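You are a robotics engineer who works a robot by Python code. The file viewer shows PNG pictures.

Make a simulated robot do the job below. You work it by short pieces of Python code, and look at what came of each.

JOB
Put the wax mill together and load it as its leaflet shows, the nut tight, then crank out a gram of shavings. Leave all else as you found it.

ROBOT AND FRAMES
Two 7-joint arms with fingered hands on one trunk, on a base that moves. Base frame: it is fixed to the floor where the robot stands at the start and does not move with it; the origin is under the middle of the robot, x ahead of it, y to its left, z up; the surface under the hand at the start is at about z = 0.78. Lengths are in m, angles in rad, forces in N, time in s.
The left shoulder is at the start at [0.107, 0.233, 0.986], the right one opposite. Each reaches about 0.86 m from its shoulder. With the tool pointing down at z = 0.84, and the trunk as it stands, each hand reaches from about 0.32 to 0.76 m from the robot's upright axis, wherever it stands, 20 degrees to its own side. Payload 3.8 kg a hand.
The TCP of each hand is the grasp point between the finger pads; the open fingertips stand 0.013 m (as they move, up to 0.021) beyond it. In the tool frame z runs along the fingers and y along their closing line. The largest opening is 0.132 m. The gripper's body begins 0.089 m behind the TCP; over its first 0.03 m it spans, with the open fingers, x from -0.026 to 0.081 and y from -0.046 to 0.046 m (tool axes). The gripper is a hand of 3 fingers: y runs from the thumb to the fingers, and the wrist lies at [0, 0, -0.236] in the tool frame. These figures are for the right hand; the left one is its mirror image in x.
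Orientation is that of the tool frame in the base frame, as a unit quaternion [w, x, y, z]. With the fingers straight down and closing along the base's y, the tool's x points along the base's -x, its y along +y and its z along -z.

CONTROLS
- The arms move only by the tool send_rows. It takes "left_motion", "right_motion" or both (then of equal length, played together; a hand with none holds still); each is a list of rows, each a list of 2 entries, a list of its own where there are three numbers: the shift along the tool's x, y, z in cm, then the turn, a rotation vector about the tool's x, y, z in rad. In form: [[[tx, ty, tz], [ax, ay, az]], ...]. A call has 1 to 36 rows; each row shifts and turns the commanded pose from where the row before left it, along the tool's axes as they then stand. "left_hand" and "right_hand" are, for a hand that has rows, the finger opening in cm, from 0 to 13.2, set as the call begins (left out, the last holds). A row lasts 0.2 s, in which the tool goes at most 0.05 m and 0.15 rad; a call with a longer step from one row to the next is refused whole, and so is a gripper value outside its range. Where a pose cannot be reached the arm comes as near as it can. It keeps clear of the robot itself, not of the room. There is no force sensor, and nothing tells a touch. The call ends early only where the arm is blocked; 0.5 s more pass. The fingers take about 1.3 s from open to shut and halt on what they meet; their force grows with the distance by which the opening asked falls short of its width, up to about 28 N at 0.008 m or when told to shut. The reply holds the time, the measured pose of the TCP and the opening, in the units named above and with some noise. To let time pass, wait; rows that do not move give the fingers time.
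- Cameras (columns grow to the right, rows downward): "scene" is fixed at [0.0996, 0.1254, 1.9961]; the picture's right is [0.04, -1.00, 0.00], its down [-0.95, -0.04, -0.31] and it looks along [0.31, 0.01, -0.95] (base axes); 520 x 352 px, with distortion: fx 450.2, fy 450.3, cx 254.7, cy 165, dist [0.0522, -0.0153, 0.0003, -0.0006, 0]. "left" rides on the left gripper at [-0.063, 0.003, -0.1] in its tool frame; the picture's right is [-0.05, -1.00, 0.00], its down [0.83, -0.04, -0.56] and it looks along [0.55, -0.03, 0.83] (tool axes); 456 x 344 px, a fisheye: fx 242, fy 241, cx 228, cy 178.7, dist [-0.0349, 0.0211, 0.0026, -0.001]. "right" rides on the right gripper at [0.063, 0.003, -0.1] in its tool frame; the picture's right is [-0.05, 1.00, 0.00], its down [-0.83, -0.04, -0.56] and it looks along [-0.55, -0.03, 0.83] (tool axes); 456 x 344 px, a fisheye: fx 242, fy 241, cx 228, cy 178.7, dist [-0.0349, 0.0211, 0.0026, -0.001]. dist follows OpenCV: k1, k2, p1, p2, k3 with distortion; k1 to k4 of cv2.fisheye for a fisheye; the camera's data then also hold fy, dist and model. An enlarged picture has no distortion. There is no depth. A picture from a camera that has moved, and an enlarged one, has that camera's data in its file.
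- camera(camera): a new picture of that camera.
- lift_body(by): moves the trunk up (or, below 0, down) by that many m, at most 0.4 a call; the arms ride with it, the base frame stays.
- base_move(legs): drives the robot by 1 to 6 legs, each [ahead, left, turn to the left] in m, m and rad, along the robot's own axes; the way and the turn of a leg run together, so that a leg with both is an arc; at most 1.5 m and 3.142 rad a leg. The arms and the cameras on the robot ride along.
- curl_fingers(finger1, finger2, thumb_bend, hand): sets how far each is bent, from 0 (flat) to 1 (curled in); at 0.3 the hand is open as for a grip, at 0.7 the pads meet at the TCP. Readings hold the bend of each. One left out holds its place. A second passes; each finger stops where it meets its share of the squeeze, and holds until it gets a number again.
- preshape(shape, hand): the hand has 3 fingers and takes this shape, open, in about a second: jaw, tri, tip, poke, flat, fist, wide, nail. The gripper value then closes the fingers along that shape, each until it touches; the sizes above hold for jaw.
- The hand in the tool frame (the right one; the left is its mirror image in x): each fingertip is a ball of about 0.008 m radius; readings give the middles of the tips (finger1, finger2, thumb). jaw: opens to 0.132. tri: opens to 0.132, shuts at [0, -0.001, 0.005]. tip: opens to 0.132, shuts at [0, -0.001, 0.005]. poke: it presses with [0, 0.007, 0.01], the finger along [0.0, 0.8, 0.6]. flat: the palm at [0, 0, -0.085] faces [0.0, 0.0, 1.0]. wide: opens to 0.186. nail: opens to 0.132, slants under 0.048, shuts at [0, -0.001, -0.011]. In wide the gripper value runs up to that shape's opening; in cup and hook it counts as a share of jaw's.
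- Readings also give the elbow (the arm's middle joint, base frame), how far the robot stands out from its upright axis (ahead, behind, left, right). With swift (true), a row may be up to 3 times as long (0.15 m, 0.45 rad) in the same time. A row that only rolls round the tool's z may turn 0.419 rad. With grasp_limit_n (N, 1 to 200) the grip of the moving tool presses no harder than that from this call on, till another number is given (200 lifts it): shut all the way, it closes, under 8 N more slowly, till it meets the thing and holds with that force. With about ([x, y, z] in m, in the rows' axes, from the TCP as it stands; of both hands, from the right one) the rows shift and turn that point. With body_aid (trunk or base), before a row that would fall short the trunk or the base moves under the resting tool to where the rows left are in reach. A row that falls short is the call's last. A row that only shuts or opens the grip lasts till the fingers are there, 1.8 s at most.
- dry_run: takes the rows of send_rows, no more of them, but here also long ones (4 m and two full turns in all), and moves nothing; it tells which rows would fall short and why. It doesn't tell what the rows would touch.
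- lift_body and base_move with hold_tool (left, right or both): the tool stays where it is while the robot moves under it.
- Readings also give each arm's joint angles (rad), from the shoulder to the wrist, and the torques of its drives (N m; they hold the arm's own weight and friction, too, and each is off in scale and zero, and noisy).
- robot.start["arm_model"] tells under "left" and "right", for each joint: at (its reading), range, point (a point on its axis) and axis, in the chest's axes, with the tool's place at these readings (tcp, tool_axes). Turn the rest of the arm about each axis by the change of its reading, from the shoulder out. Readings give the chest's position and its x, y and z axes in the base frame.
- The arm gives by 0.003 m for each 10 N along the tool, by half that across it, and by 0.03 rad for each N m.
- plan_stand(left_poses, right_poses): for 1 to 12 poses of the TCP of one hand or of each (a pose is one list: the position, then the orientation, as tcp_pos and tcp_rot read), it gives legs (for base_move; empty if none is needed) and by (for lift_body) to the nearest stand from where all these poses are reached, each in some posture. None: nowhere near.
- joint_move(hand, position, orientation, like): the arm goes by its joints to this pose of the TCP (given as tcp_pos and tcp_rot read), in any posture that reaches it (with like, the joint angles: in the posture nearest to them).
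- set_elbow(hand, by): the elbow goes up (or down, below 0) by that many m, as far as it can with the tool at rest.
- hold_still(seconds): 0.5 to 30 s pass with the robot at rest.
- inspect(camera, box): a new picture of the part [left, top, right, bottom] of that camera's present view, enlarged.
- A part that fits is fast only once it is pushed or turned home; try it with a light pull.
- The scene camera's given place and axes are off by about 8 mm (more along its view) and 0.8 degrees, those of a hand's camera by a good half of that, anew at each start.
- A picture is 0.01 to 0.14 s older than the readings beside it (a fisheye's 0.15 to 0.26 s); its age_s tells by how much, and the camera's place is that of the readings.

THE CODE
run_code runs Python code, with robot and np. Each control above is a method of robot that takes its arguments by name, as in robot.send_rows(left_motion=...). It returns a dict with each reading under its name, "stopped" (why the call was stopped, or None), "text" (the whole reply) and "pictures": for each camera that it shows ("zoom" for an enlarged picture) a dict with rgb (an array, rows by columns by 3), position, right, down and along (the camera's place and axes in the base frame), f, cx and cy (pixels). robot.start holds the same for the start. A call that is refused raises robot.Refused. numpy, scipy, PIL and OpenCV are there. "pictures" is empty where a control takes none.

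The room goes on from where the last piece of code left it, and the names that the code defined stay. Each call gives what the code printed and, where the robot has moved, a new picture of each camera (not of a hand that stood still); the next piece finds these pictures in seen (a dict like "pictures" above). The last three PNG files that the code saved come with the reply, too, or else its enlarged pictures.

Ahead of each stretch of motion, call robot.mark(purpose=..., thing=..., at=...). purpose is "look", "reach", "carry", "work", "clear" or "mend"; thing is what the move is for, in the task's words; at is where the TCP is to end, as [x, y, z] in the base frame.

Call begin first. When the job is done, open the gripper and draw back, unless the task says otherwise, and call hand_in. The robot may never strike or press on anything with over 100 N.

Request:
begin()

```text
The code runs in /workdir/runs/start0.
time: 0.0
left_tcp_pos: [0.4393, 0.0188, 0.944]
left_tcp_rot: [0.0, 0.0, 1.0, 0.0]
left_grip_width: 0.1316
left_shape: jaw
left_bend: [0.3, 0.3, 0.3]
left_fingertips: [[-0.0125, 0.0739, 0.0042], [0.0118, 0.0744, 0.0061], [0.0001, -0.0748, 0.0039]]
left_joint angles: [2.285, 0.778, -0.956, 1.763, -1.271, 1.95, 0.017]
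left_joint torques: [16.99, 2.55, 7.76, -1.03, -0.05, 0.14, 0.14]
left_elbow: [0.4151, 0.2927, 1.0635]
right_tcp_pos: [0.3409, -0.339, 0.9088]
right_tcp_rot: [0.0, 0.0, 1.0, 0.0]
right_grip_width: 0.1319
right_shape: jaw
right_bend: [0.3, 0.3, 0.3]
right_fingertips: [[0.0122, 0.0735, 0.0049], [-0.0115, 0.074, 0.0046], [0.0, -0.0753, 0.0031]]
right_joint angles: [0.426, 1.799, 0.759, 2.222, 2.082, -1.894, -0.625]
right_joint torques: [4.13, 8.82, 5.05, -2.61, 0.03, 0.01, -0.03]
right_elbow: [0.1584, -0.5462, 1.0368]
trunk travel left (down, up): [-0.275, 0.207]
robot x, y, heading: [-0.0024, 0.0035, 0.001]
stands out: [0.526, 0.294, 0.357, 0.618]
chest position: [0.0589, 0.0009, 0.9793]
chest axes: [[0.8296, 0.0, -0.5584], [0.0, 1.0, 0.0], [0.5584, 0.0, 0.8296]]
at 0 s; pictures: scene, right, left
```

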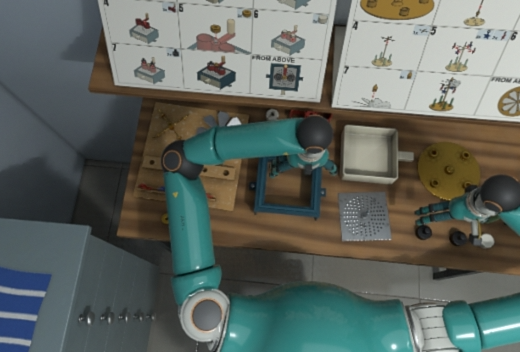

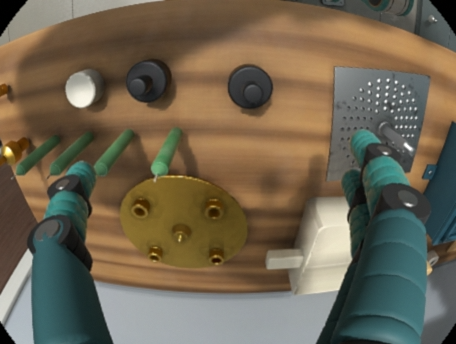

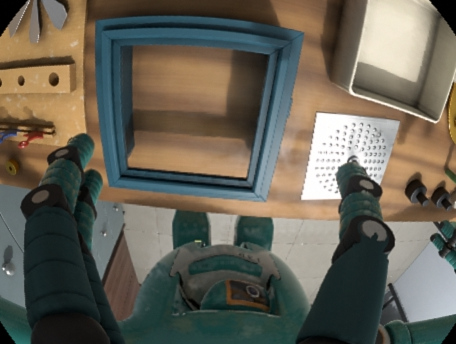

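```python
from PIL import Image
print(robot.start.keys())
for k,p in robot.start['pictures'].items():
    print(k,{a:(b if a!='rgb' else b.shape) for a,b in p.items()})
def zoom(cam,box,name,scale=1):
    r=robot.inspect(camera=cam,box=box)
    p=r['pictures']['zoom']
    im=Image.fromarray(p['rgb'].astype(np.uint8))
    if scale!=1: im=im.resize((int(im.width*scale),int(im.height*scale)),Image.LANCZOS)
    im.save(name)
    print(name,p['rgb'].shape,{a:b for a,b in p.items() if a!='rgb'})
    return p
z1=zoom('scene',[95,0,335,110],'z1.png')
z2=zoom('scene',[130,90,330,240],'z2.png')
z3=zoom('scene',[320,110,520,260],'z3.png')
```

```text
dict_keys(['stopped', 'text', 'time', 'left_tcp_pos', 'left_tcp_rot', 'left_grip_width', 'left_shape', 'left_bend', 'left_fingertips', 'left_joint angles', 'left_joint torques', 'left_elbow', 'right_tcp_pos', 'right_tcp_rot', 'right_grip_width', 'right_shape', 'right_bend', 'right_fingertips', 'right_joint angles', 'right_joint torques', 'right_elbow', 'trunk travel left (down, up)', 'robot x, y, heading', 'stands out', 'chest position', 'chest axes', 'pictures', 'arm_model'])
scene {'position': array([0.0996, 0.1254, 1.9961]), 'right': array([ 0.0388, -0.9992,  0.    ]), 'down': array([-0.9493, -0.0369, -0.3121]), 'along': array([ 0.3118,  0.0121, -0.9501]), 'f': 450.2, 'cx': 254.7, 'cy': 165.0, 'fy': 450.3, 'dist': array([ 0.0522, -0.0153,  0.0003, -0.0006,  0.    ]), 'model': 'radial', 'age_s': 0.099, 'rgb': (352, 520, 3)}
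right {'position': array([ 0.2784, -0.3355,  1.01  ]), 'right': array([ 5.250e-02,  9.986e-01, -3.000e-04]), 'down': array([ 0.8299, -0.0435,  0.5562]), 'along': array([ 0.5554, -0.0294, -0.831 ]), 'f': 242.0, 'cx': 228.0, 'cy': 178.7, 'fy': 241.0, 'dist': array([-0.0349,  0.0211,  0.0026, -0.001 ]), 'model': 'fisheye', 'age_s': 0.176, 'rgb': (344, 456, 3)}
left {'position': array([0.502 , 0.0215, 1.0437]), 'right': array([ 5.280e-02, -9.986e-01,  1.000e-04]), 'down': array([-0.8299, -0.0438,  0.5562]), 'along': array([-0.5554, -0.0294, -0.8311]), 'f': 242.0, 'cx': 228.0, 'cy': 178.7, 'fy': 241.0, 'dist': array([-0.0349,  0.0211,  0.0026, -0.001 ]), 'model': 'fisheye', 'age_s': 0.245, 'rgb': (344, 456, 3)}
z1.png (353, 520, 3) {'position': array([0.0996, 0.1254, 1.9961]), 'right': array([ 0.0388, -0.9992,  0.    ]), 'down': array([-0.9493, -0.0369, -0.3121]), 'along': array([ 0.3118,  0.0121, -0.9501]), 'f': 980.7, 'cx': 345.3, 'cy': 404.7, 'age_s': 0.099}
z2.png (353, 520, 3) {'position': array([0.0996, 0.1254, 1.9961]), 'right': array([ 0.0388, -0.9992,  0.    ]), 'down': array([-0.9493, -0.0369, -0.3121]), 'along': array([ 0.3118,  0.0121, -0.9501]), 'f': 1062.0, 'cx': 317.7, 'cy': 176.4, 'age_s': 0.099}
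z3.png (353, 520, 3) {'position': array([0.0996, 0.1254, 1.9961]), 'right': array([ 0.0388, -0.9992,  0.    ]), 'down': array([-0.9493, -0.0369, -0.3121]), 'along': array([ 0.3118,  0.0121, -0.9501]), 'f': 1062.5, 'cx': -125.4, 'cy': 129.5, 'age_s': 0.099}
at 0 s; pictures: z1.png, z2.png, z3.png
```

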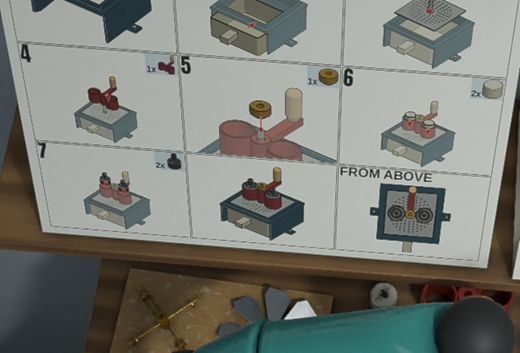

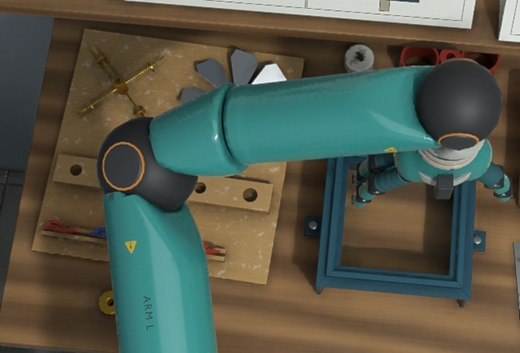

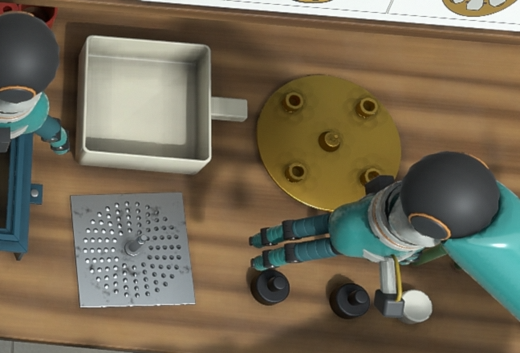

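```python
def zooms(cam,boxes,name,cols=2):
    ims=[];ps=[]
    for b in boxes:
        p=robot.inspect(camera=cam,box=b)['pictures']['zoom'];ps.append(p)
        ims.append(Image.fromarray(p['rgb'].astype(np.uint8)))
    w=max(i.width for i in ims);h=max(i.height for i in ims)
    rows=(len(ims)+cols-1)//cols
    o=Image.new('RGB',(w*cols,h*rows))
    for k,i in enumerate(ims): o.paste(i,((k%cols)*w,(k//cols)*h))
    o.save(name);return ps
zooms('scene',[[100,0,190,40],[175,0,265,40],[250,0,340,40],[105,12,185,60]],'z1.png')
zooms('scene',[[175,10,255,60],[250,15,330,65],[105,50,185,100],[175,50,255,100]],'z2.png')
_=zooms('scene',[[250,55,330,105],[250,90,330,140],[130,185,210,235],[440,205,520,255]],'z3.png')
```

```text
at 0 s; pictures: z1.png, z2.png, z3.png
```

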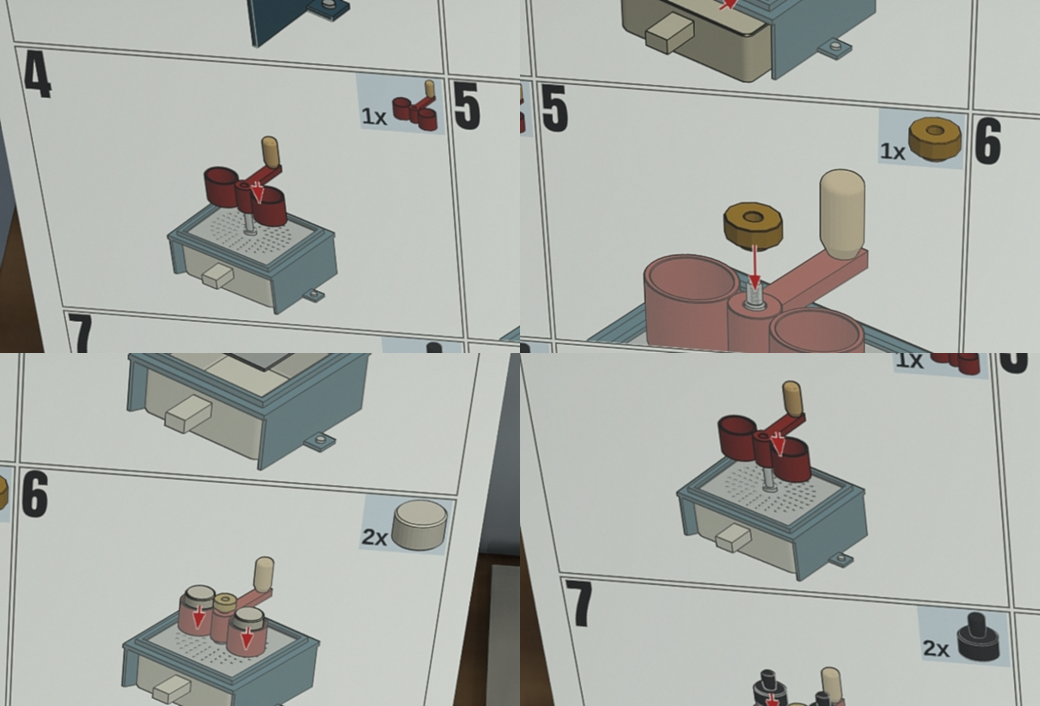

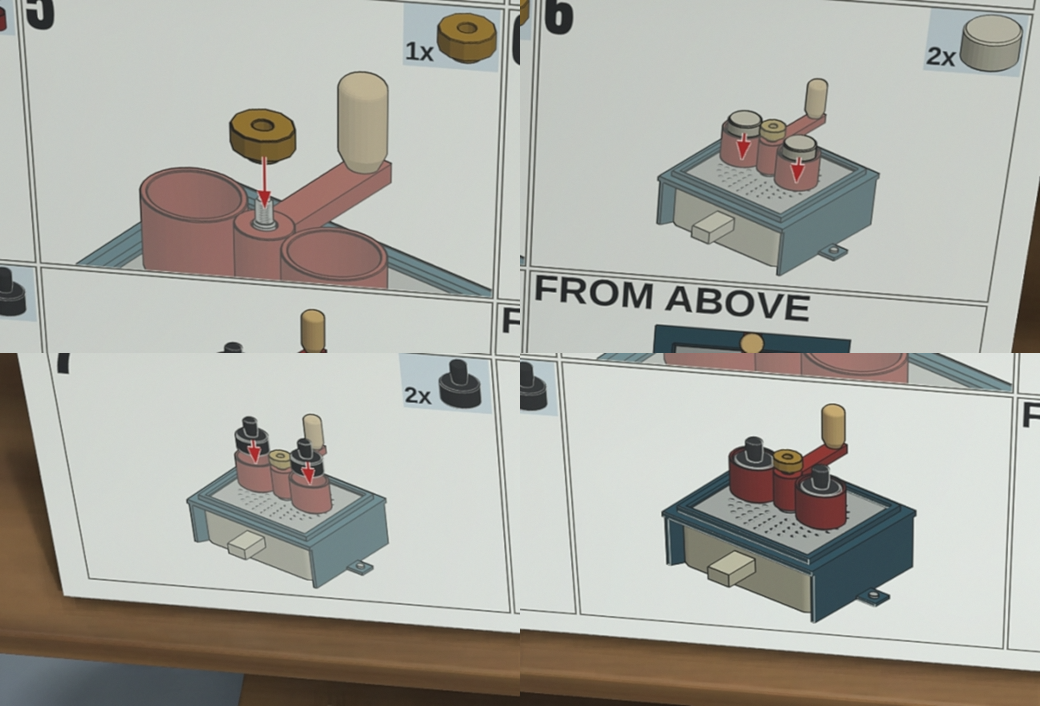

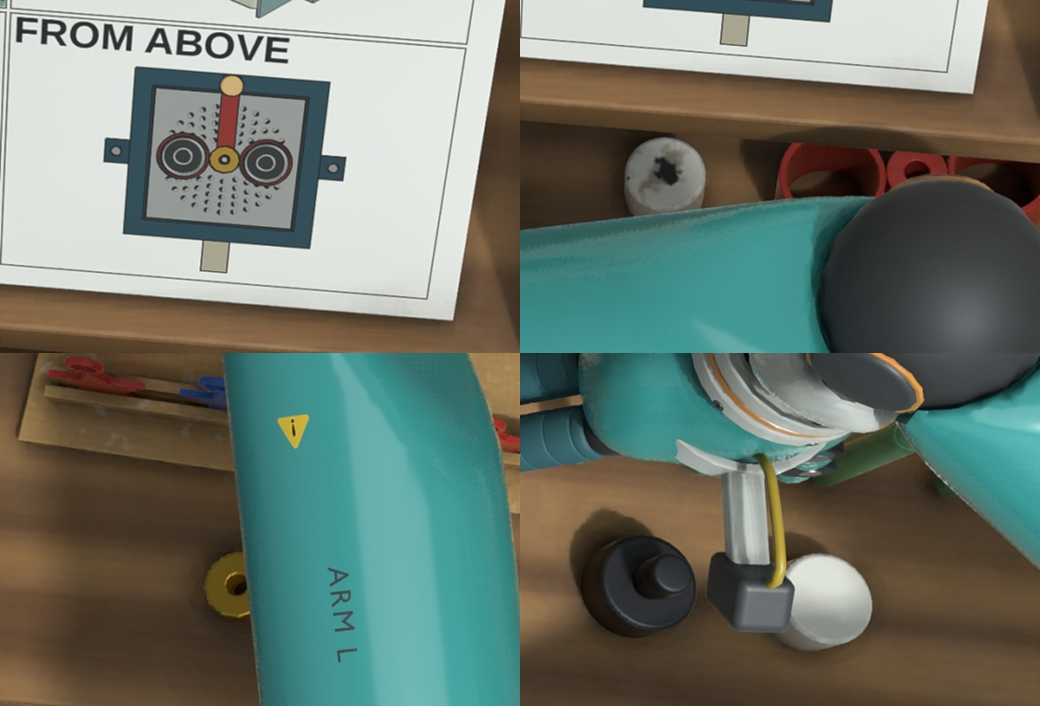

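```python
zooms('right',[[40,40,200,140],[200,40,340,140],[320,50,456,200],[250,180,400,310]],'z1.png')
zooms('left',[[80,0,320,220],[290,90,420,220],[0,90,130,200],[320,0,456,130]],'z2.png')
_=zooms('right',[[0,60,120,200],[380,180,456,300],[400,100,456,260],[0,120,200,300]],'z3.png')
```

```text
at 0 s; pictures: z1.png, z2.png, z3.png
```

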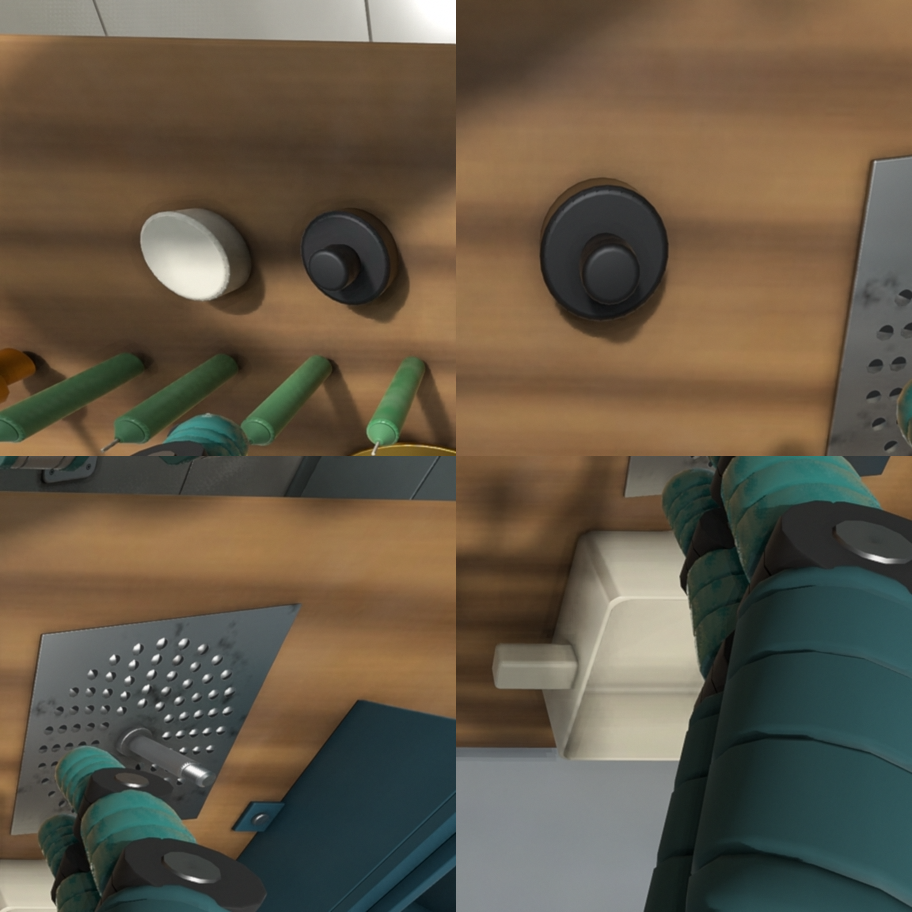

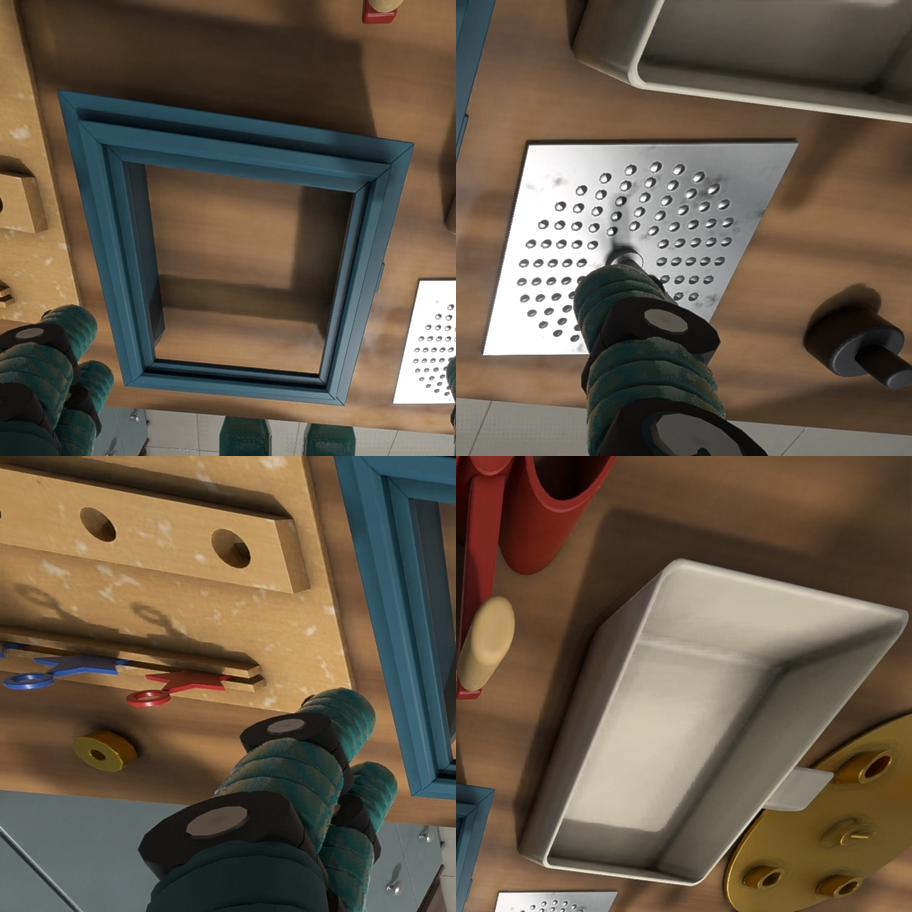

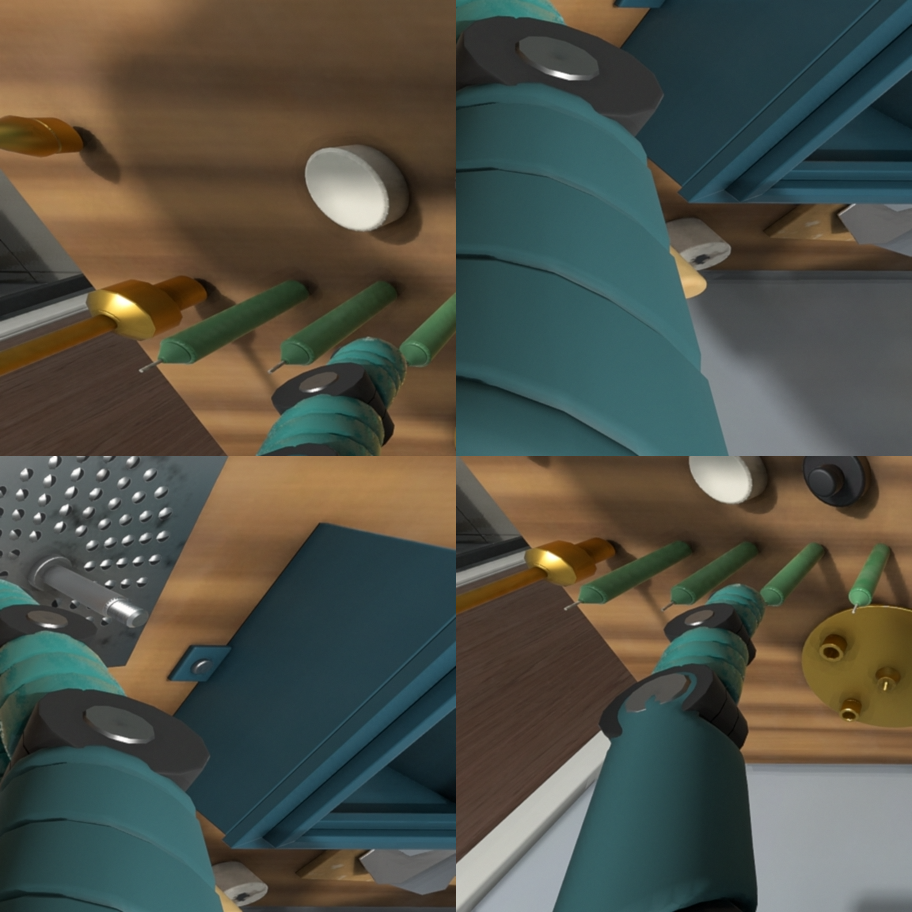

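```python
import cv2
from scipy.spatial.transform import Rotation as Rot
np.set_printoptions(precision=4,suppress=True,linewidth=160)
def ray(p,u,v):
    m=p.get('model')
    fy=p.get('fy',p['f'])
    if m=='fisheye':
        K=np.array([[p['f'],0,p['cx']],[0,fy,p['cy']],[0,0,1.]])
        x,y=cv2.fisheye.undistortPoints(np.array([[[u,v]]],float),K,np.array(p['dist'],float))[0,0]
    elif m=='radial':
        K=np.array([[p['f'],0,p['cx']],[0,fy,p['cy']],[0,0,1.]])
        x,y=cv2.undistortPoints(np.array([[[u,v]]],float),K,np.array(p['dist'],float))[0,0]
    else:
        x,y=(u-p['cx'])/p['f'],(v-p['cy'])/fy
    d=x*np.array(p['right'])+y*np.array(p['down'])+np.array(p['along'])
    return np.array(p['position']),d/np.linalg.norm(d)
def onz(p,u,v,z):
    o,d=ray(p,u,v);return o+d*(z-o[2])/d[2]
def proj(p,X):
    X=np.atleast_2d(X)-p['position']
    c=np.stack([X@p['right'],X@p['down'],X@p['along']],1)
    m=p.get('model');fy=p.get('fy',p['f'])
    K=np.array([[p['f'],0,p['cx']],[0,fy,p['cy']],[0,0,1.]])
    if m=='fisheye':
        r=np.hypot(c[:,0],c[:,1]);th=np.arctan2(r,c[:,2]);k=p['dist']
        td=th*(1+k[0]*th**2+k[1]*th**4+k[2]*th**6+k[3]*th**8)
        return np.stack([p['f']*td*c[:,0]/r+p['cx'],fy*td*c[:,1]/r+p['cy']],1)
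    if m=='radial':
        return cv2.projectPoints(c,np.zeros(3),np.zeros(3),K,np.array(p['dist'],float))[0][:,0]
    return np.stack([p['f']*c[:,0]/c[:,2]+p['cx'],fy*c[:,1]/c[:,2]+p['cy']],1)
def tri(*obs):
    A=np.zeros((3,3));b=np.zeros(3);R=[]
    for p,u,v in obs:
        o,d=ray(p,u,v);M=np.eye(3)-np.outer(d,d);A+=M;b+=M@o;R.append((o,M))
    X=np.linalg.solve(A,b)
    return X,[round(float(np.linalg.norm(M@(X-o))),4) for o,M in R]
from PIL import ImageDraw
def grid(p,name,scale=2,step=20):
    im=Image.fromarray(p['rgb'].astype(np.uint8)).resize((p['rgb'].shape[1]*scale,p['rgb'].shape[0]*scale),Image.BICUBIC)
    im.save(name);return im
def Z(cam,box): return robot.inspect(camera=cam,box=box)['pictures']['zoom']
P0=robot.start['pictures']
sH=Z('scene',[235,140,345,230]);grid(sH,'z1.png')
sP=Z('scene',[320,115,430,250]);grid(sP,'z2.png')
lH=Z('left',[80,0,420,220]);grid(lH,'z3.png')
print(robot.start['arm_model'])
```

```text
{'left': {'at': [2.28464, 0.77911, -0.95627, 1.76296, -1.27095, 1.94883, 0.01693], 'range': [[-1.15192, 2.96706], [-0.40143, 2.56563], [-2.56563, 2.56563], [0.03491, 2.51327], [-2.86234, 2.86234], [-2.00713, 2.00713], [-3.00197, 3.00197]], 'point': [[0.02, 0.1739, 0.0], [0.0354, 0.2329, 0.0322], [0.1003, 0.2589, 0.0991], [0.2489, 0.2931, 0.2681], [0.247, 0.2073, 0.3189], [0.2027, 0.0193, 0.3792], [0.2334, 0.0193, 0.3335]], 'axis': [[0.0, -0.9553, -0.2955], [-0.6547, -0.2234, 0.7221], [-0.6708, -0.2686, -0.6913], [0.7358, -0.3577, -0.575], [0.2191, 0.9292, -0.2976], [0.8295, -0.0169, 0.5582], [-0.5583, 0.0, 0.8297]], 'slides': [False, False, False, False, False, False, False], 'tcp': [0.3346, 0.0193, 0.1831], 'tool_axes': [[-0.8296, 0.0, -0.5583], [0.0, 1.0, -0.0001], [0.5583, 0.0, -0.8297]]}, 'right': {'at': [0.42516, 1.79978, 0.75869, 2.22111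, 2.08148, -1.89386, -0.62465], 'range': [[-1.15192, 2.96706], [-0.40143, 2.56563], [-2.56563, 2.56563], [0.03491, 2.51327], [-2.86234, 2.86234], [-2.00713, 2.00713], [-3.00197, 3.00197]], 'point': [[0.02, -0.1739, 0.0], [0.0284, -0.2424, 0.0017], [0.0312, -0.3364, 0.0243], [0.049, -0.5491, 0.1034], [0.0834, -0.4947, 0.1796], [0.1407, -0.3391, 0.2956], [0.1715, -0.3391, 0.25]], 'axis': [[0.0, -0.9553, 0.2955], [-0.911, -0.1219, -0.3941], [0.0293, -0.972, 0.2331], [-0.9254, 0.0618, 0.374], [0.2831, 0.7688, 0.5734], [0.6722, -0.5855, 0.4531], [0.5589, -0.0002, -0.8293]], 'slides': [False, False, False, False, False, False, False], 'tcp': [0.2728, -0.3391, 0.0996], 'tool_axes': [[-0.8293, 0.0008, -0.5589], [0.0008, 1.0, 0.0003], [0.5589, -0.0002, -0.8293]]}}
at 0 s; pictures: z1.png, z2.png, z3.png
```

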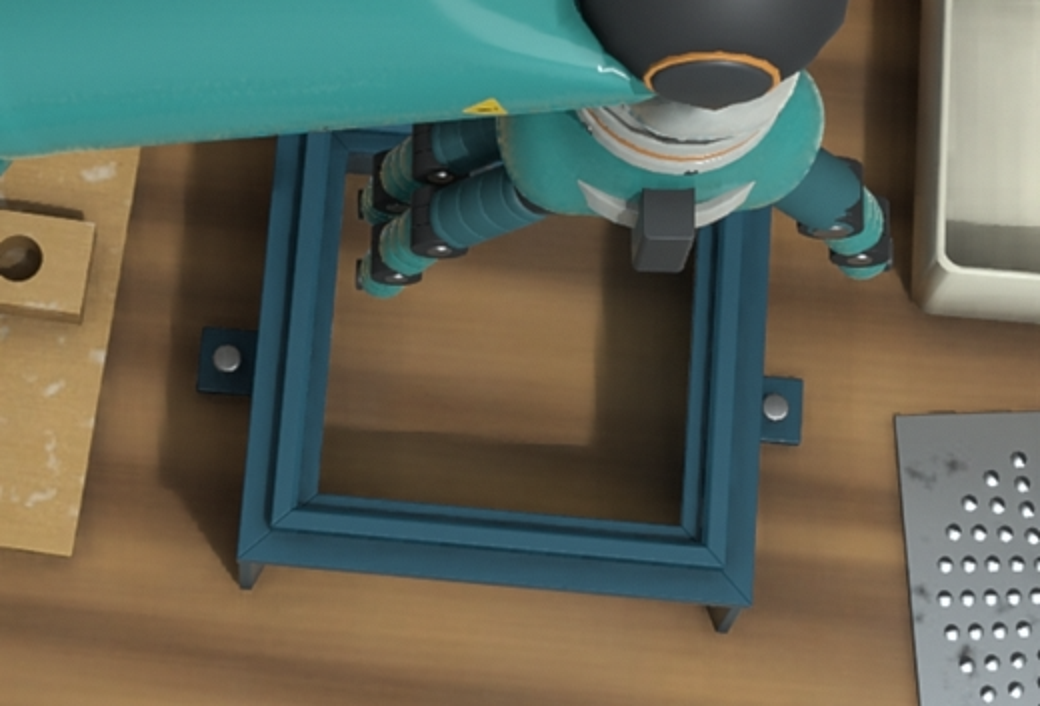

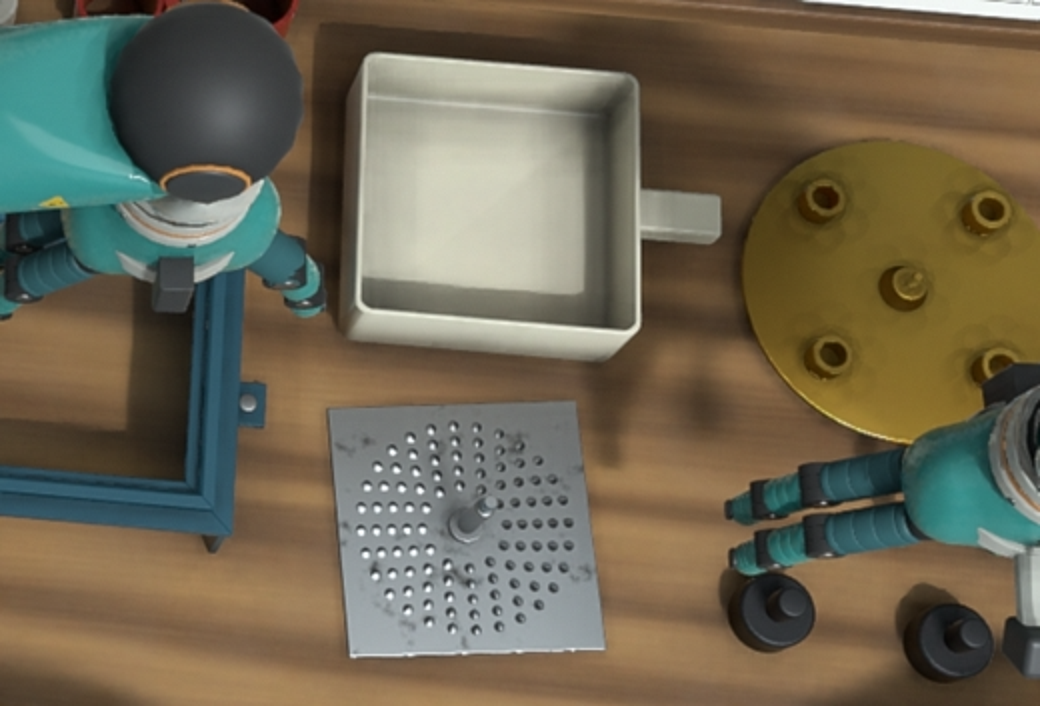

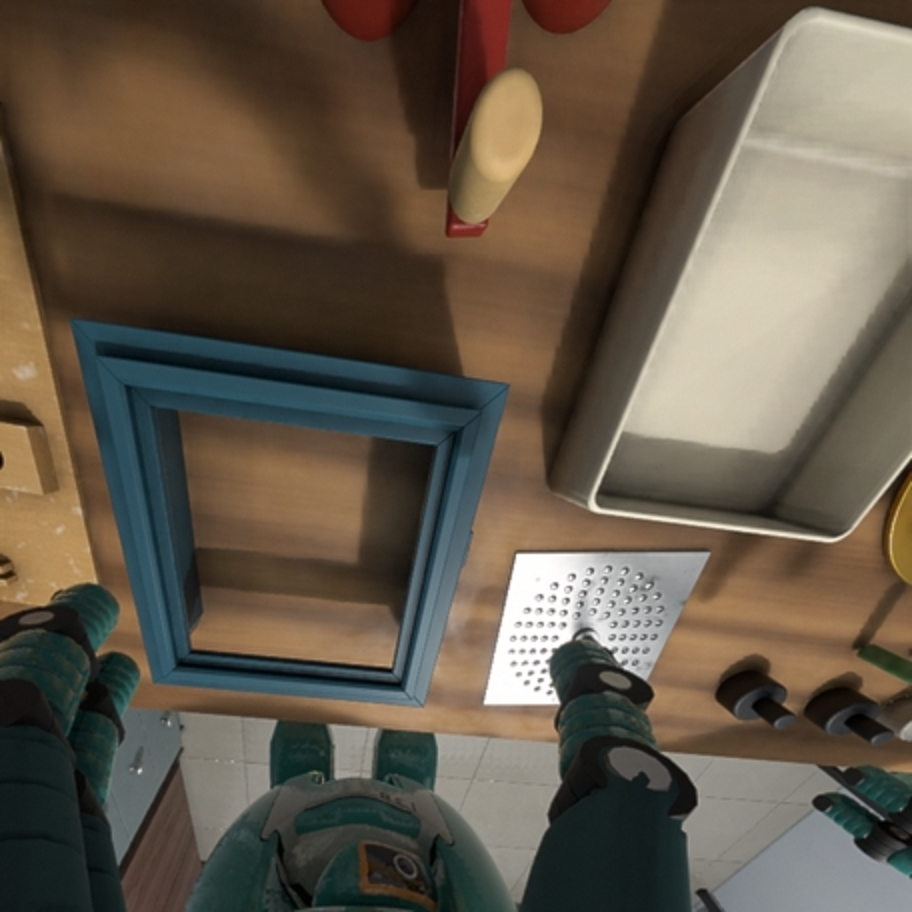

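```python
def h(p,U,V,s=2): return (p,(U+.5)/s-.5,(V+.5)/s-.5)
print('plate TL',tri(h(sP,328,408),h(lH,515,551)))
print('plate TR',tri(h(sP,576,401),h(lH,710,551)))
print('plate BL',tri(h(sP,349,657),h(lH,484,704)))
print('hous NL',tri(h(sH,238,558),h(lH,153,682)))
print('hous NR',tri(h(sH,751,606),h(lH,424,706)))
print('hous in NL',tri(h(sH,318,495),h(lH,191,652)))
print('hous in NR',tri(h(sH,681,526),h(lH,392,668)))
print('drawer top NL',tri(h(sP,358,306),h(lH,592,509)))
print('drawer top NR',tri(h(sP,637,332),h(lH,843,540)))
rP=Z('right',[240,40,456,310]);grid(rP,'z1.png')
rW=Z('right',[50,40,290,200]);grid(rW,'z2.png')
lR=Z('left',[200,0,380,60]);grid(lR,'z3.png')
```

```text
plate TL (array([ 0.4268, -0.092 ,  0.7732]), [0.0027, 0.0027])
plate TR (array([ 0.4349, -0.2252,  0.7753]), [0.0019, 0.0019])
plate BL (array([ 0.2938, -0.0993,  0.7785]), [0.0027, 0.0027])
hous NL (array([0.353 , 0.1404, 0.848 ]), [0.004, 0.004])
hous NR (array([ 0.3416, -0.0304,  0.8444]), [0.0024, 0.0024])
hous in NL (array([0.3753, 0.1142, 0.846 ]), [0.0034, 0.0034])
hous in NR (array([ 0.3686, -0.0071,  0.8416]), [0.0029, 0.0029])
drawer top NL (array([ 0.4664, -0.0996,  0.8323]), [0.0009, 0.0009])
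drawer top NR (array([ 0.4581, -0.2432,  0.8302]), [0.0012, 0.0012])
at 0 s; pictures: z1.png, z2.png, z3.png
```

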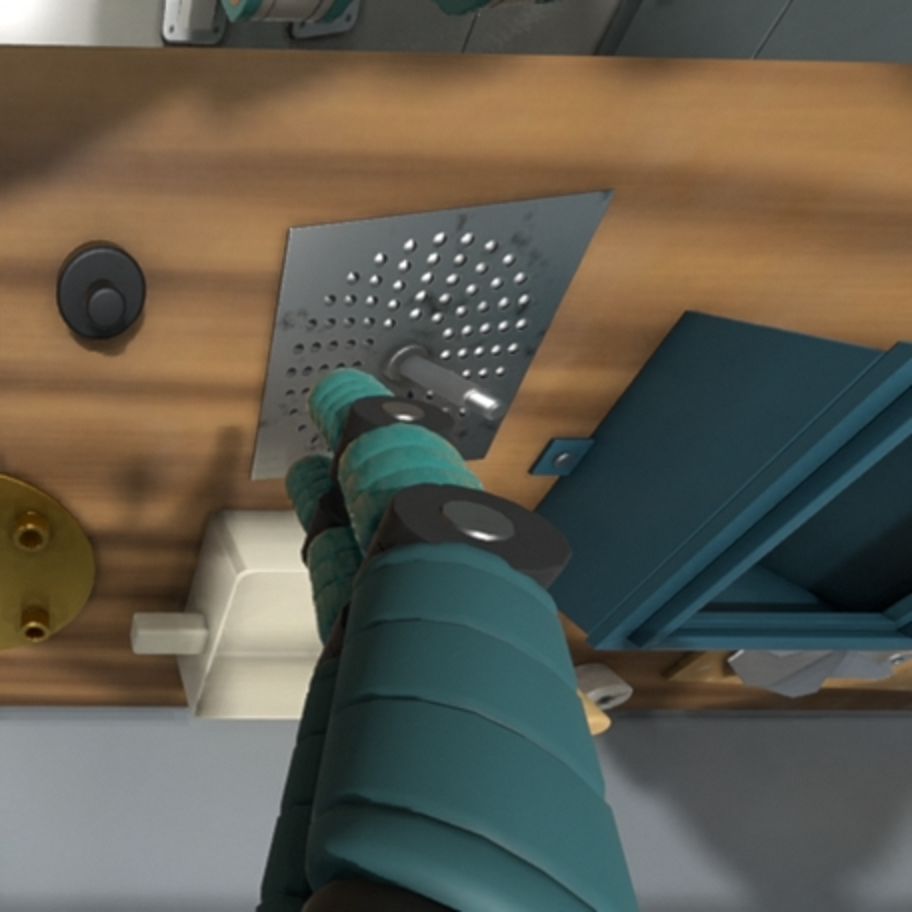

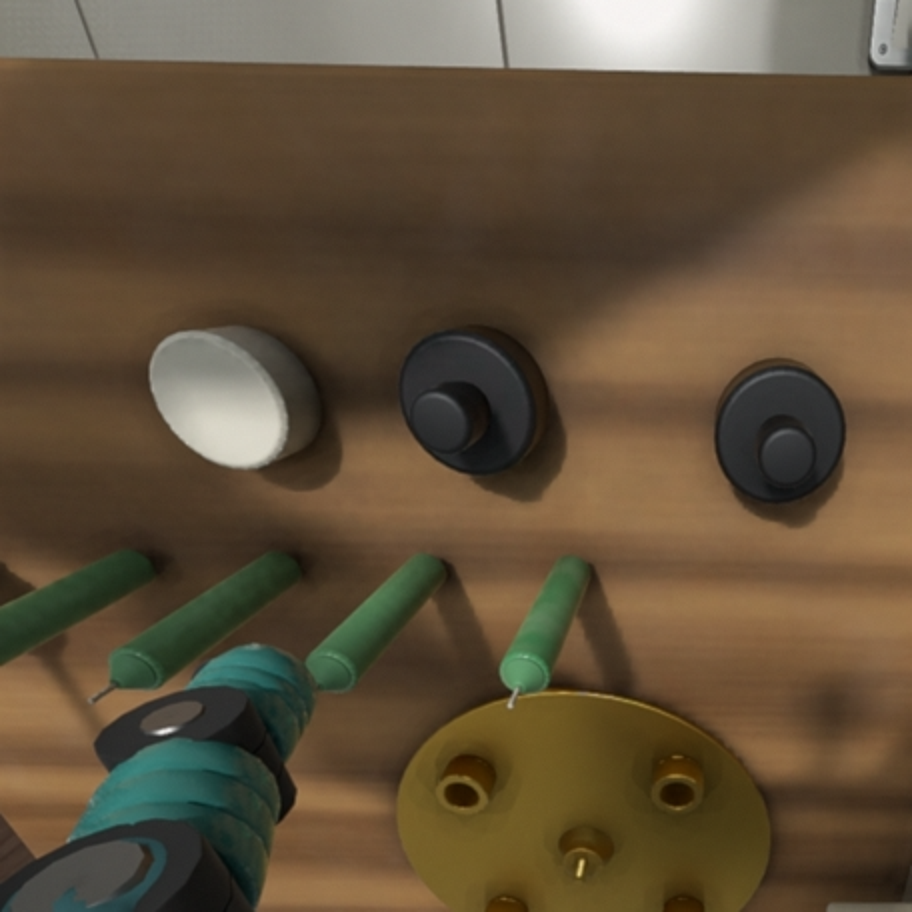

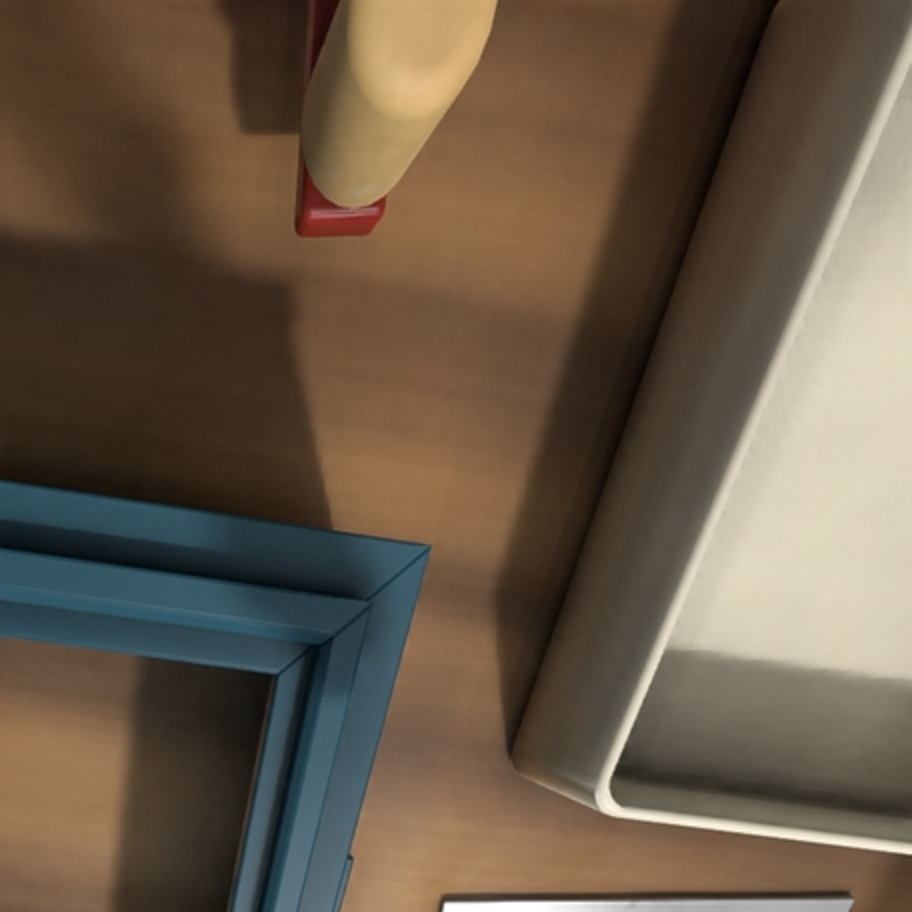

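```python
from scipy.optimize import least_squares
def camname(p):
    return p['cam']
for p,c in [(sH,'scene'),(sP,'scene'),(lH,'left'),(lR,'left'),(rP,'right'),(rW,'right')]: p['cam']=c
for c in P0: P0[c]['cam']=c
def Z(cam,box):
    p=robot.inspect(camera=cam,box=[int(round(b)) for b in box])['pictures']['zoom'];p['cam']=cam;return p
CAL={c:np.zeros(6) for c in ['scene','left','right']}
def Rc(p):
    M=np.stack([p['right'],p['down'],p['along']],1);U,_,Vt=np.linalg.svd(M);return U@Vt
def cor(p,cal=None):
    c=(cal or CAL)[p['cam']];R=Rc(p)
    q=dict(p);q['position']=np.array(p['position'])+R@c[:3];R2=R@Rot.from_rotvec(c[3:]).as_matrix()
    q['right'],q['down'],q['along']=R2.T;return q
OBS={}
def ob(name,*l):
    OBS.setdefault(name,[]).extend([h(*a) for a in l])
ob('pl_FL',(sP,328,408),(lH,515,551),(rP,486,458))
ob('pl_FR',(sP,576,401),(lH,710,551),(rP,251,479))
ob('pl_NR',(sP,606,650),(rP,289,228))
ob('pl_NL',(sP,349,657),(lH,484,704),(rP,613,190))
ob('h_screwR',(sH,775,407),(sP,249,403),(rP,563,458))
ob('h_NL',(sH,238,558),(lH,153,682))
ob('h_NR',(sH,751,606),(lH,424,706))
ob('h_FR',(lH,509,383),(lR,431,545),(rP,589,640))
ob('h_inNL',(sH,318,495),(lH,191,652))
ob('h_inNR',(sH,681,526),(lH,392,668))
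ob('h_footR',(rP,686,311),(sH,726,632))
ob('w1',(sP,790,604),(rP,105,305),(rW,787,457),(lH,786,720))
ob('w2',(sP,969,635),(rW,442,419),(lH,879,735))
ob('pin',(sP,913,279),(rW,580,874))
ob('sock1',(sP,831,357),(rW,677,793))
ob('shaft_top',(sP,489,505),(rP,494,407))
EXTRA=[]
PTS={}
def BA(verbose=True):
    names=[n for n in OBS if len(OBS[n])>=2];cams=['scene','left','right']
    X0=[tri(*[(cor(p),u,v) for p,u,v in OBS[n]])[0] for n in names]
    x0=np.concatenate([CAL[c] for c in cams]+X0)
    def res(x):
        cal={c:x[6*i:6*i+6] for i,c in enumerate(cams)};P={n:x[18+3*i:21+3*i] for i,n in enumerate(names)}
        r=[cal['scene']/np.array([.005,.005,.01,.009,.009,.009])]
        for c in cams[1:]: r.append(cal[c]/np.array([.003,.003,.005,.005,.005,.005]))
        cache={}
        for n in names:
            for p,u,v in OBS[n]:
                if id(p) not in cache: cache[id(p)]=cor(p,cal)
                o,d=ray(cache[id(p)],u,v);w=P[n]-o;e=w-d*(w@d)
                r.append(e/(0.0007 if p['cam']=='scene' else 0.0005))
        for f in EXTRA: r.append(np.atleast_1d(f(P,cal)))
        return np.concatenate(r)
    s=least_squares(res,x0,loss='soft_l1',f_scale=1.5,x_scale=0.001)
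    for i,c in enumerate(cams): CAL[c]=s.x[6*i:6*i+6]
    for i,n in enumerate(names):
        PTS[n]=s.x[18+3*i:21+3*i]
        if verbose: print(n,PTS[n],tri(*[(cor(p),u,v) for p,u,v in OBS[n]])[1])
    print(CAL,s.cost)
EXTRA.append(lambda P,c:np.array([P[n][2]-P['pl_FL'][2] for n in ['pl_FR','pl_NR','pl_NL']])/0.0005)
EXTRA.append(lambda P,c:np.array([P[n][2]-P['h_NL'][2] for n in ['h_NR','h_FR']])/0.0005)
EXTRA.append(lambda P,c:np.array([P['w1'][2]-P['w2'][2]])/0.0005)
BA()
```

```text
pl_FL [ 0.4288 -0.0916  0.7859] [0.0009, 0.0008, 0.0004]
pl_FR [ 0.4362 -0.2244  0.786 ] [0.0008, 0.0009, 0.0]
pl_NR [ 0.3048 -0.233   0.7859] [0.0001, 0.0001]
pl_NL [ 0.2972 -0.1009  0.7857] [0.0005, 0.0001, 0.0005]
h_screwR [ 0.4293 -0.0502  0.7888] [0.0004, 0.0004, 0.0001]
h_NL [0.3551 0.1381 0.8488] [0.0001, 0.0001]
h_NR [ 0.3441 -0.0325  0.849 ] [0.0001, 0.0001]
h_FR [ 0.5141 -0.0435  0.8485] [0.0004, 0.0004, 0.0006]
h_inNL [0.3775 0.1116 0.8475] [0.0004, 0.0004]
h_inNR [ 0.3713 -0.0092  0.8472] [0.0002, 0.0002]
h_footR [ 0.3498 -0.0325  0.7838] [0.0006, 0.0006]
w1 [ 0.324  -0.3156  0.826 ] [0.0007, 0.0008, 0.0004, 0.0005]
w2 [ 0.3111 -0.4031  0.8257] [0.0005, 0.0005, 0.0001]
pin [ 0.5058 -0.4038  0.8034] [0.0, 0.0]
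sock1 [ 0.4612 -0.3566  0.8021] [0.0, 0.0]
shaft_top [ 0.3661 -0.1623  0.8427] [0.0002, 0.0002]
{'scene': array([-0.0002, -0.0012, -0.0077,  0.0033, -0.0001,  0.0046]), 'left': array([ 0.0025,  0.0013, -0.001 ,  0.001 ,  0.0118,  0.0059]), 'right': array([ 0.0025, -0.0006,  0.0058,  0.0026,  0.0068,  0.0003])} 17.41667880657824
at 0 s; pictures: none, as the robot has not moved
```

```python
sD=Z('scene',[335,118,420,190]);grid(sD,'z1.png')
rD=Z('right',[255,185,345,305]);grid(rD,'z2.png')
lD=Z('left',[330,0,456,130]);grid(lD,'z3.png')
for U,V in [(100,47),(800,60)]: print('edge',onz(cor(rP),*h(rP,U,V)[1:],0.783))
for U,V in [(150,710),(430,735),(800,763)]: print('edge',onz(cor(lH),*h(lH,U,V)[1:],0.783))
for U,V in [(100,706),(800,712)]: print('back',onz(cor(rP),*h(rP,U,V)[1:],0.783))
```

```text
edge [ 0.243  -0.3144  0.783 ]
edge [ 0.259  -0.0548  0.783 ]
edge [0.2758 0.1879 0.783 ]
edge [ 0.2568 -0.0604  0.783 ]
edge [ 0.2347 -0.4346  0.783 ]
back [ 0.6843 -0.3126  0.783 ]
back [0.7333 0.3433 0.783 ]
at 0 s; pictures: z1.png, z2.png, z3.png
```

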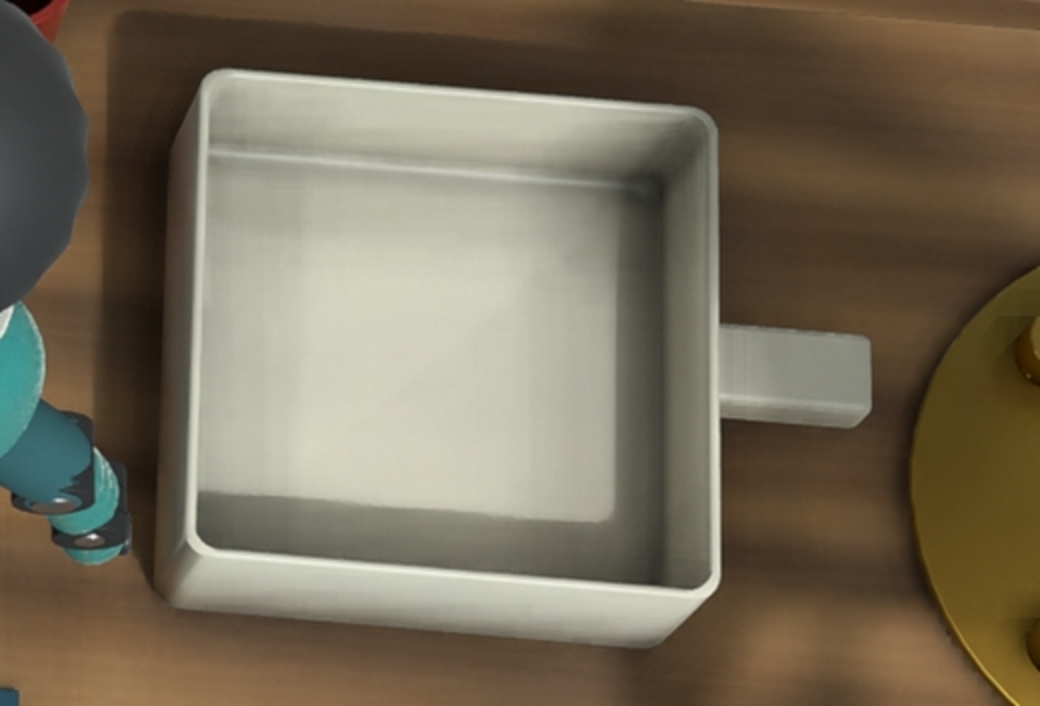

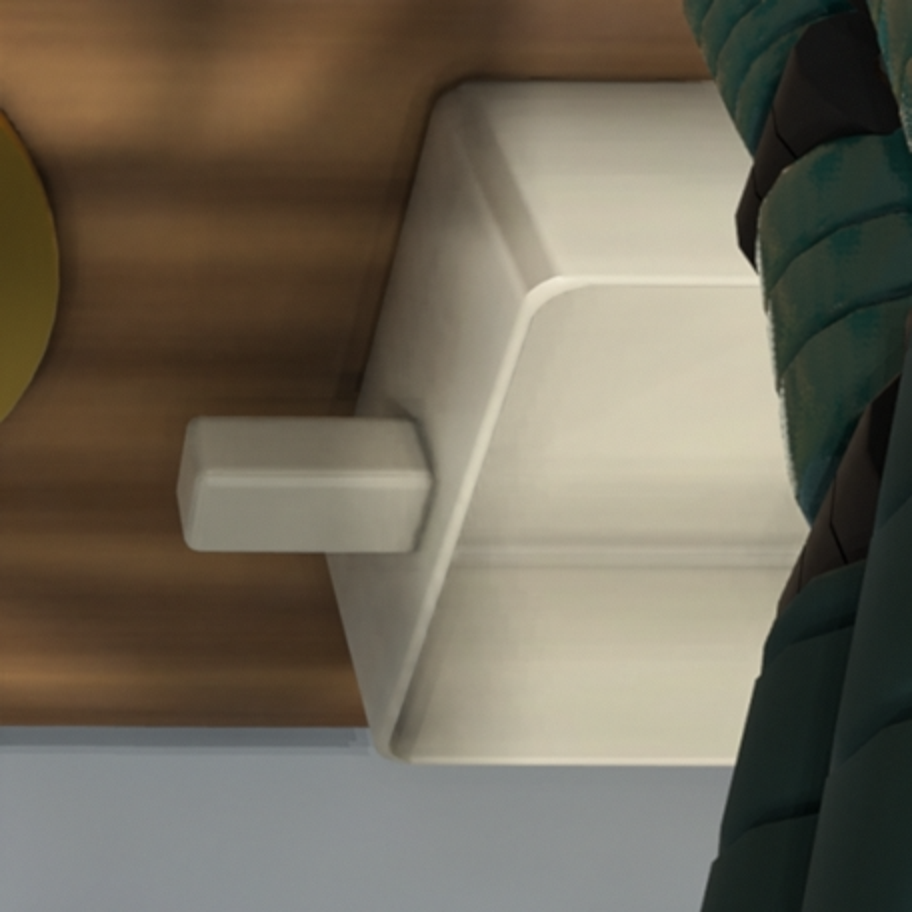

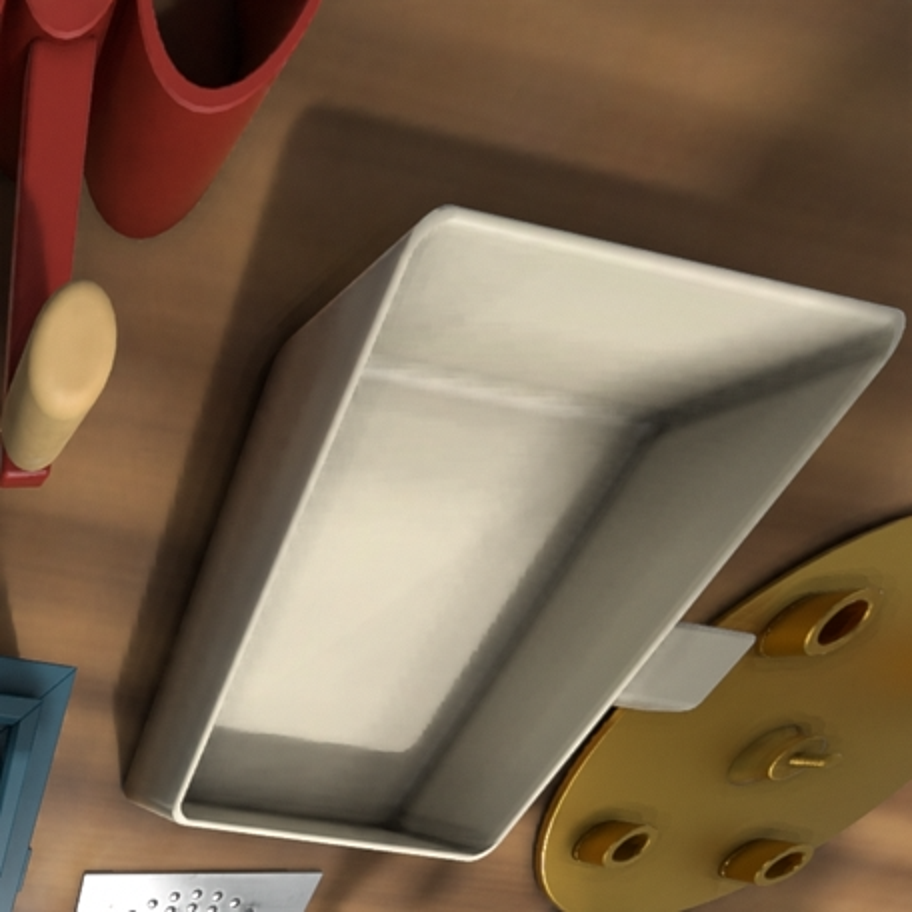

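```python
def T(*l): return tri(*[(cor(a[0]),)+h(*a)[1:] for a in l])
def on(p,U,V,z,s=2): return onz(cor(p),*h(p,U,V,s)[1:],z)
print('hnd far tip',T((sD,869,338),(rD,189,549),(lD,753,635)))
print('hnd near tip',T((sD,870,408),(rD,202,477),(lD,691,708)))
print('hnd near root',T((rD,430,477),),) if 0 else 0
print('NR top',T((sD,713,585),(rD,533,291),(lD,487,856)))
print('FR top',T((sD,710,114),(rD,395,760),(lD,901,314)))
print('FL top',T((sD,209,76),(lD,438,211)))
print('NL top',T((sD,193,548),(lD,178,818)))
z=0.837
print('far edge',on(sD,240,69,z),on(sD,690,105,z))
print('near edge',on(sD,220,558,z),on(sD,690,595,z))
print('left edge',on(sD,201,100,z),on(sD,187,520,z))
print('right edge',on(sD,718,140,z),on(sD,720,570,z))
print('right cam near edge',on(rD,580,277,z),on(rD,750,278,z),'far',on(rD,420,765,z),on(rD,730,765,z))
print('hnd root',on(rD,430,477,.82),on(rD,415,549,.82), 'lower',on(rD,190,418,.806))
print('pin2',T((sD,1040,350),(lD,843,620)))
print('handle top',on(lD,73,350,0.87),on(lD,73,350,0.88))
```

```text
hnd far tip (array([ 0.5391, -0.2949,  0.829 ]), [0.0007, 0.0001, 0.0008])
hnd near tip (array([ 0.5172, -0.2935,  0.8293]), [0.0015, 0.0003, 0.0012])
NR top (array([ 0.4609, -0.2439,  0.8383]), [0.0017, 0.0009, 0.0016])
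FR top (array([ 0.6027, -0.2502,  0.838 ]), [0.0014, 0.0009, 0.0008])
FL top (array([ 0.6063, -0.1081,  0.8454]), [0.0003, 0.0003])
NL top (array([ 0.4677, -0.1008,  0.8407]), [0.0003, 0.0003])
far edge [ 0.6128 -0.1187  0.837 ] [ 0.606  -0.2465  0.837 ]
near edge [ 0.4661 -0.1086  0.837 ] [ 0.4598 -0.2373  0.837 ]
left edge [ 0.6028 -0.1073  0.837 ] [ 0.4768 -0.0998  0.837 ]
right edge [ 0.5954 -0.2538  0.837 ] [ 0.4673 -0.246   0.837 ]
right cam near edge [ 0.4592 -0.2372  0.837 ] [ 0.4609 -0.2098  0.837 ] far [ 0.6072 -0.2431  0.837 ] [ 0.6112 -0.1758  0.837 ]
hnd root [ 0.5317 -0.2465  0.82  ] [ 0.5551 -0.2463  0.82  ] lower [ 0.5287 -0.2918  0.806 ]
pin2 (array([ 0.5463, -0.3507,  0.8105]), [0.0015, 0.0015])
handle top [ 0.5708 -0.0204  0.87  ] [ 0.5668 -0.0182  0.88  ]
at 0 s; pictures: none, as the robot has not moved
```

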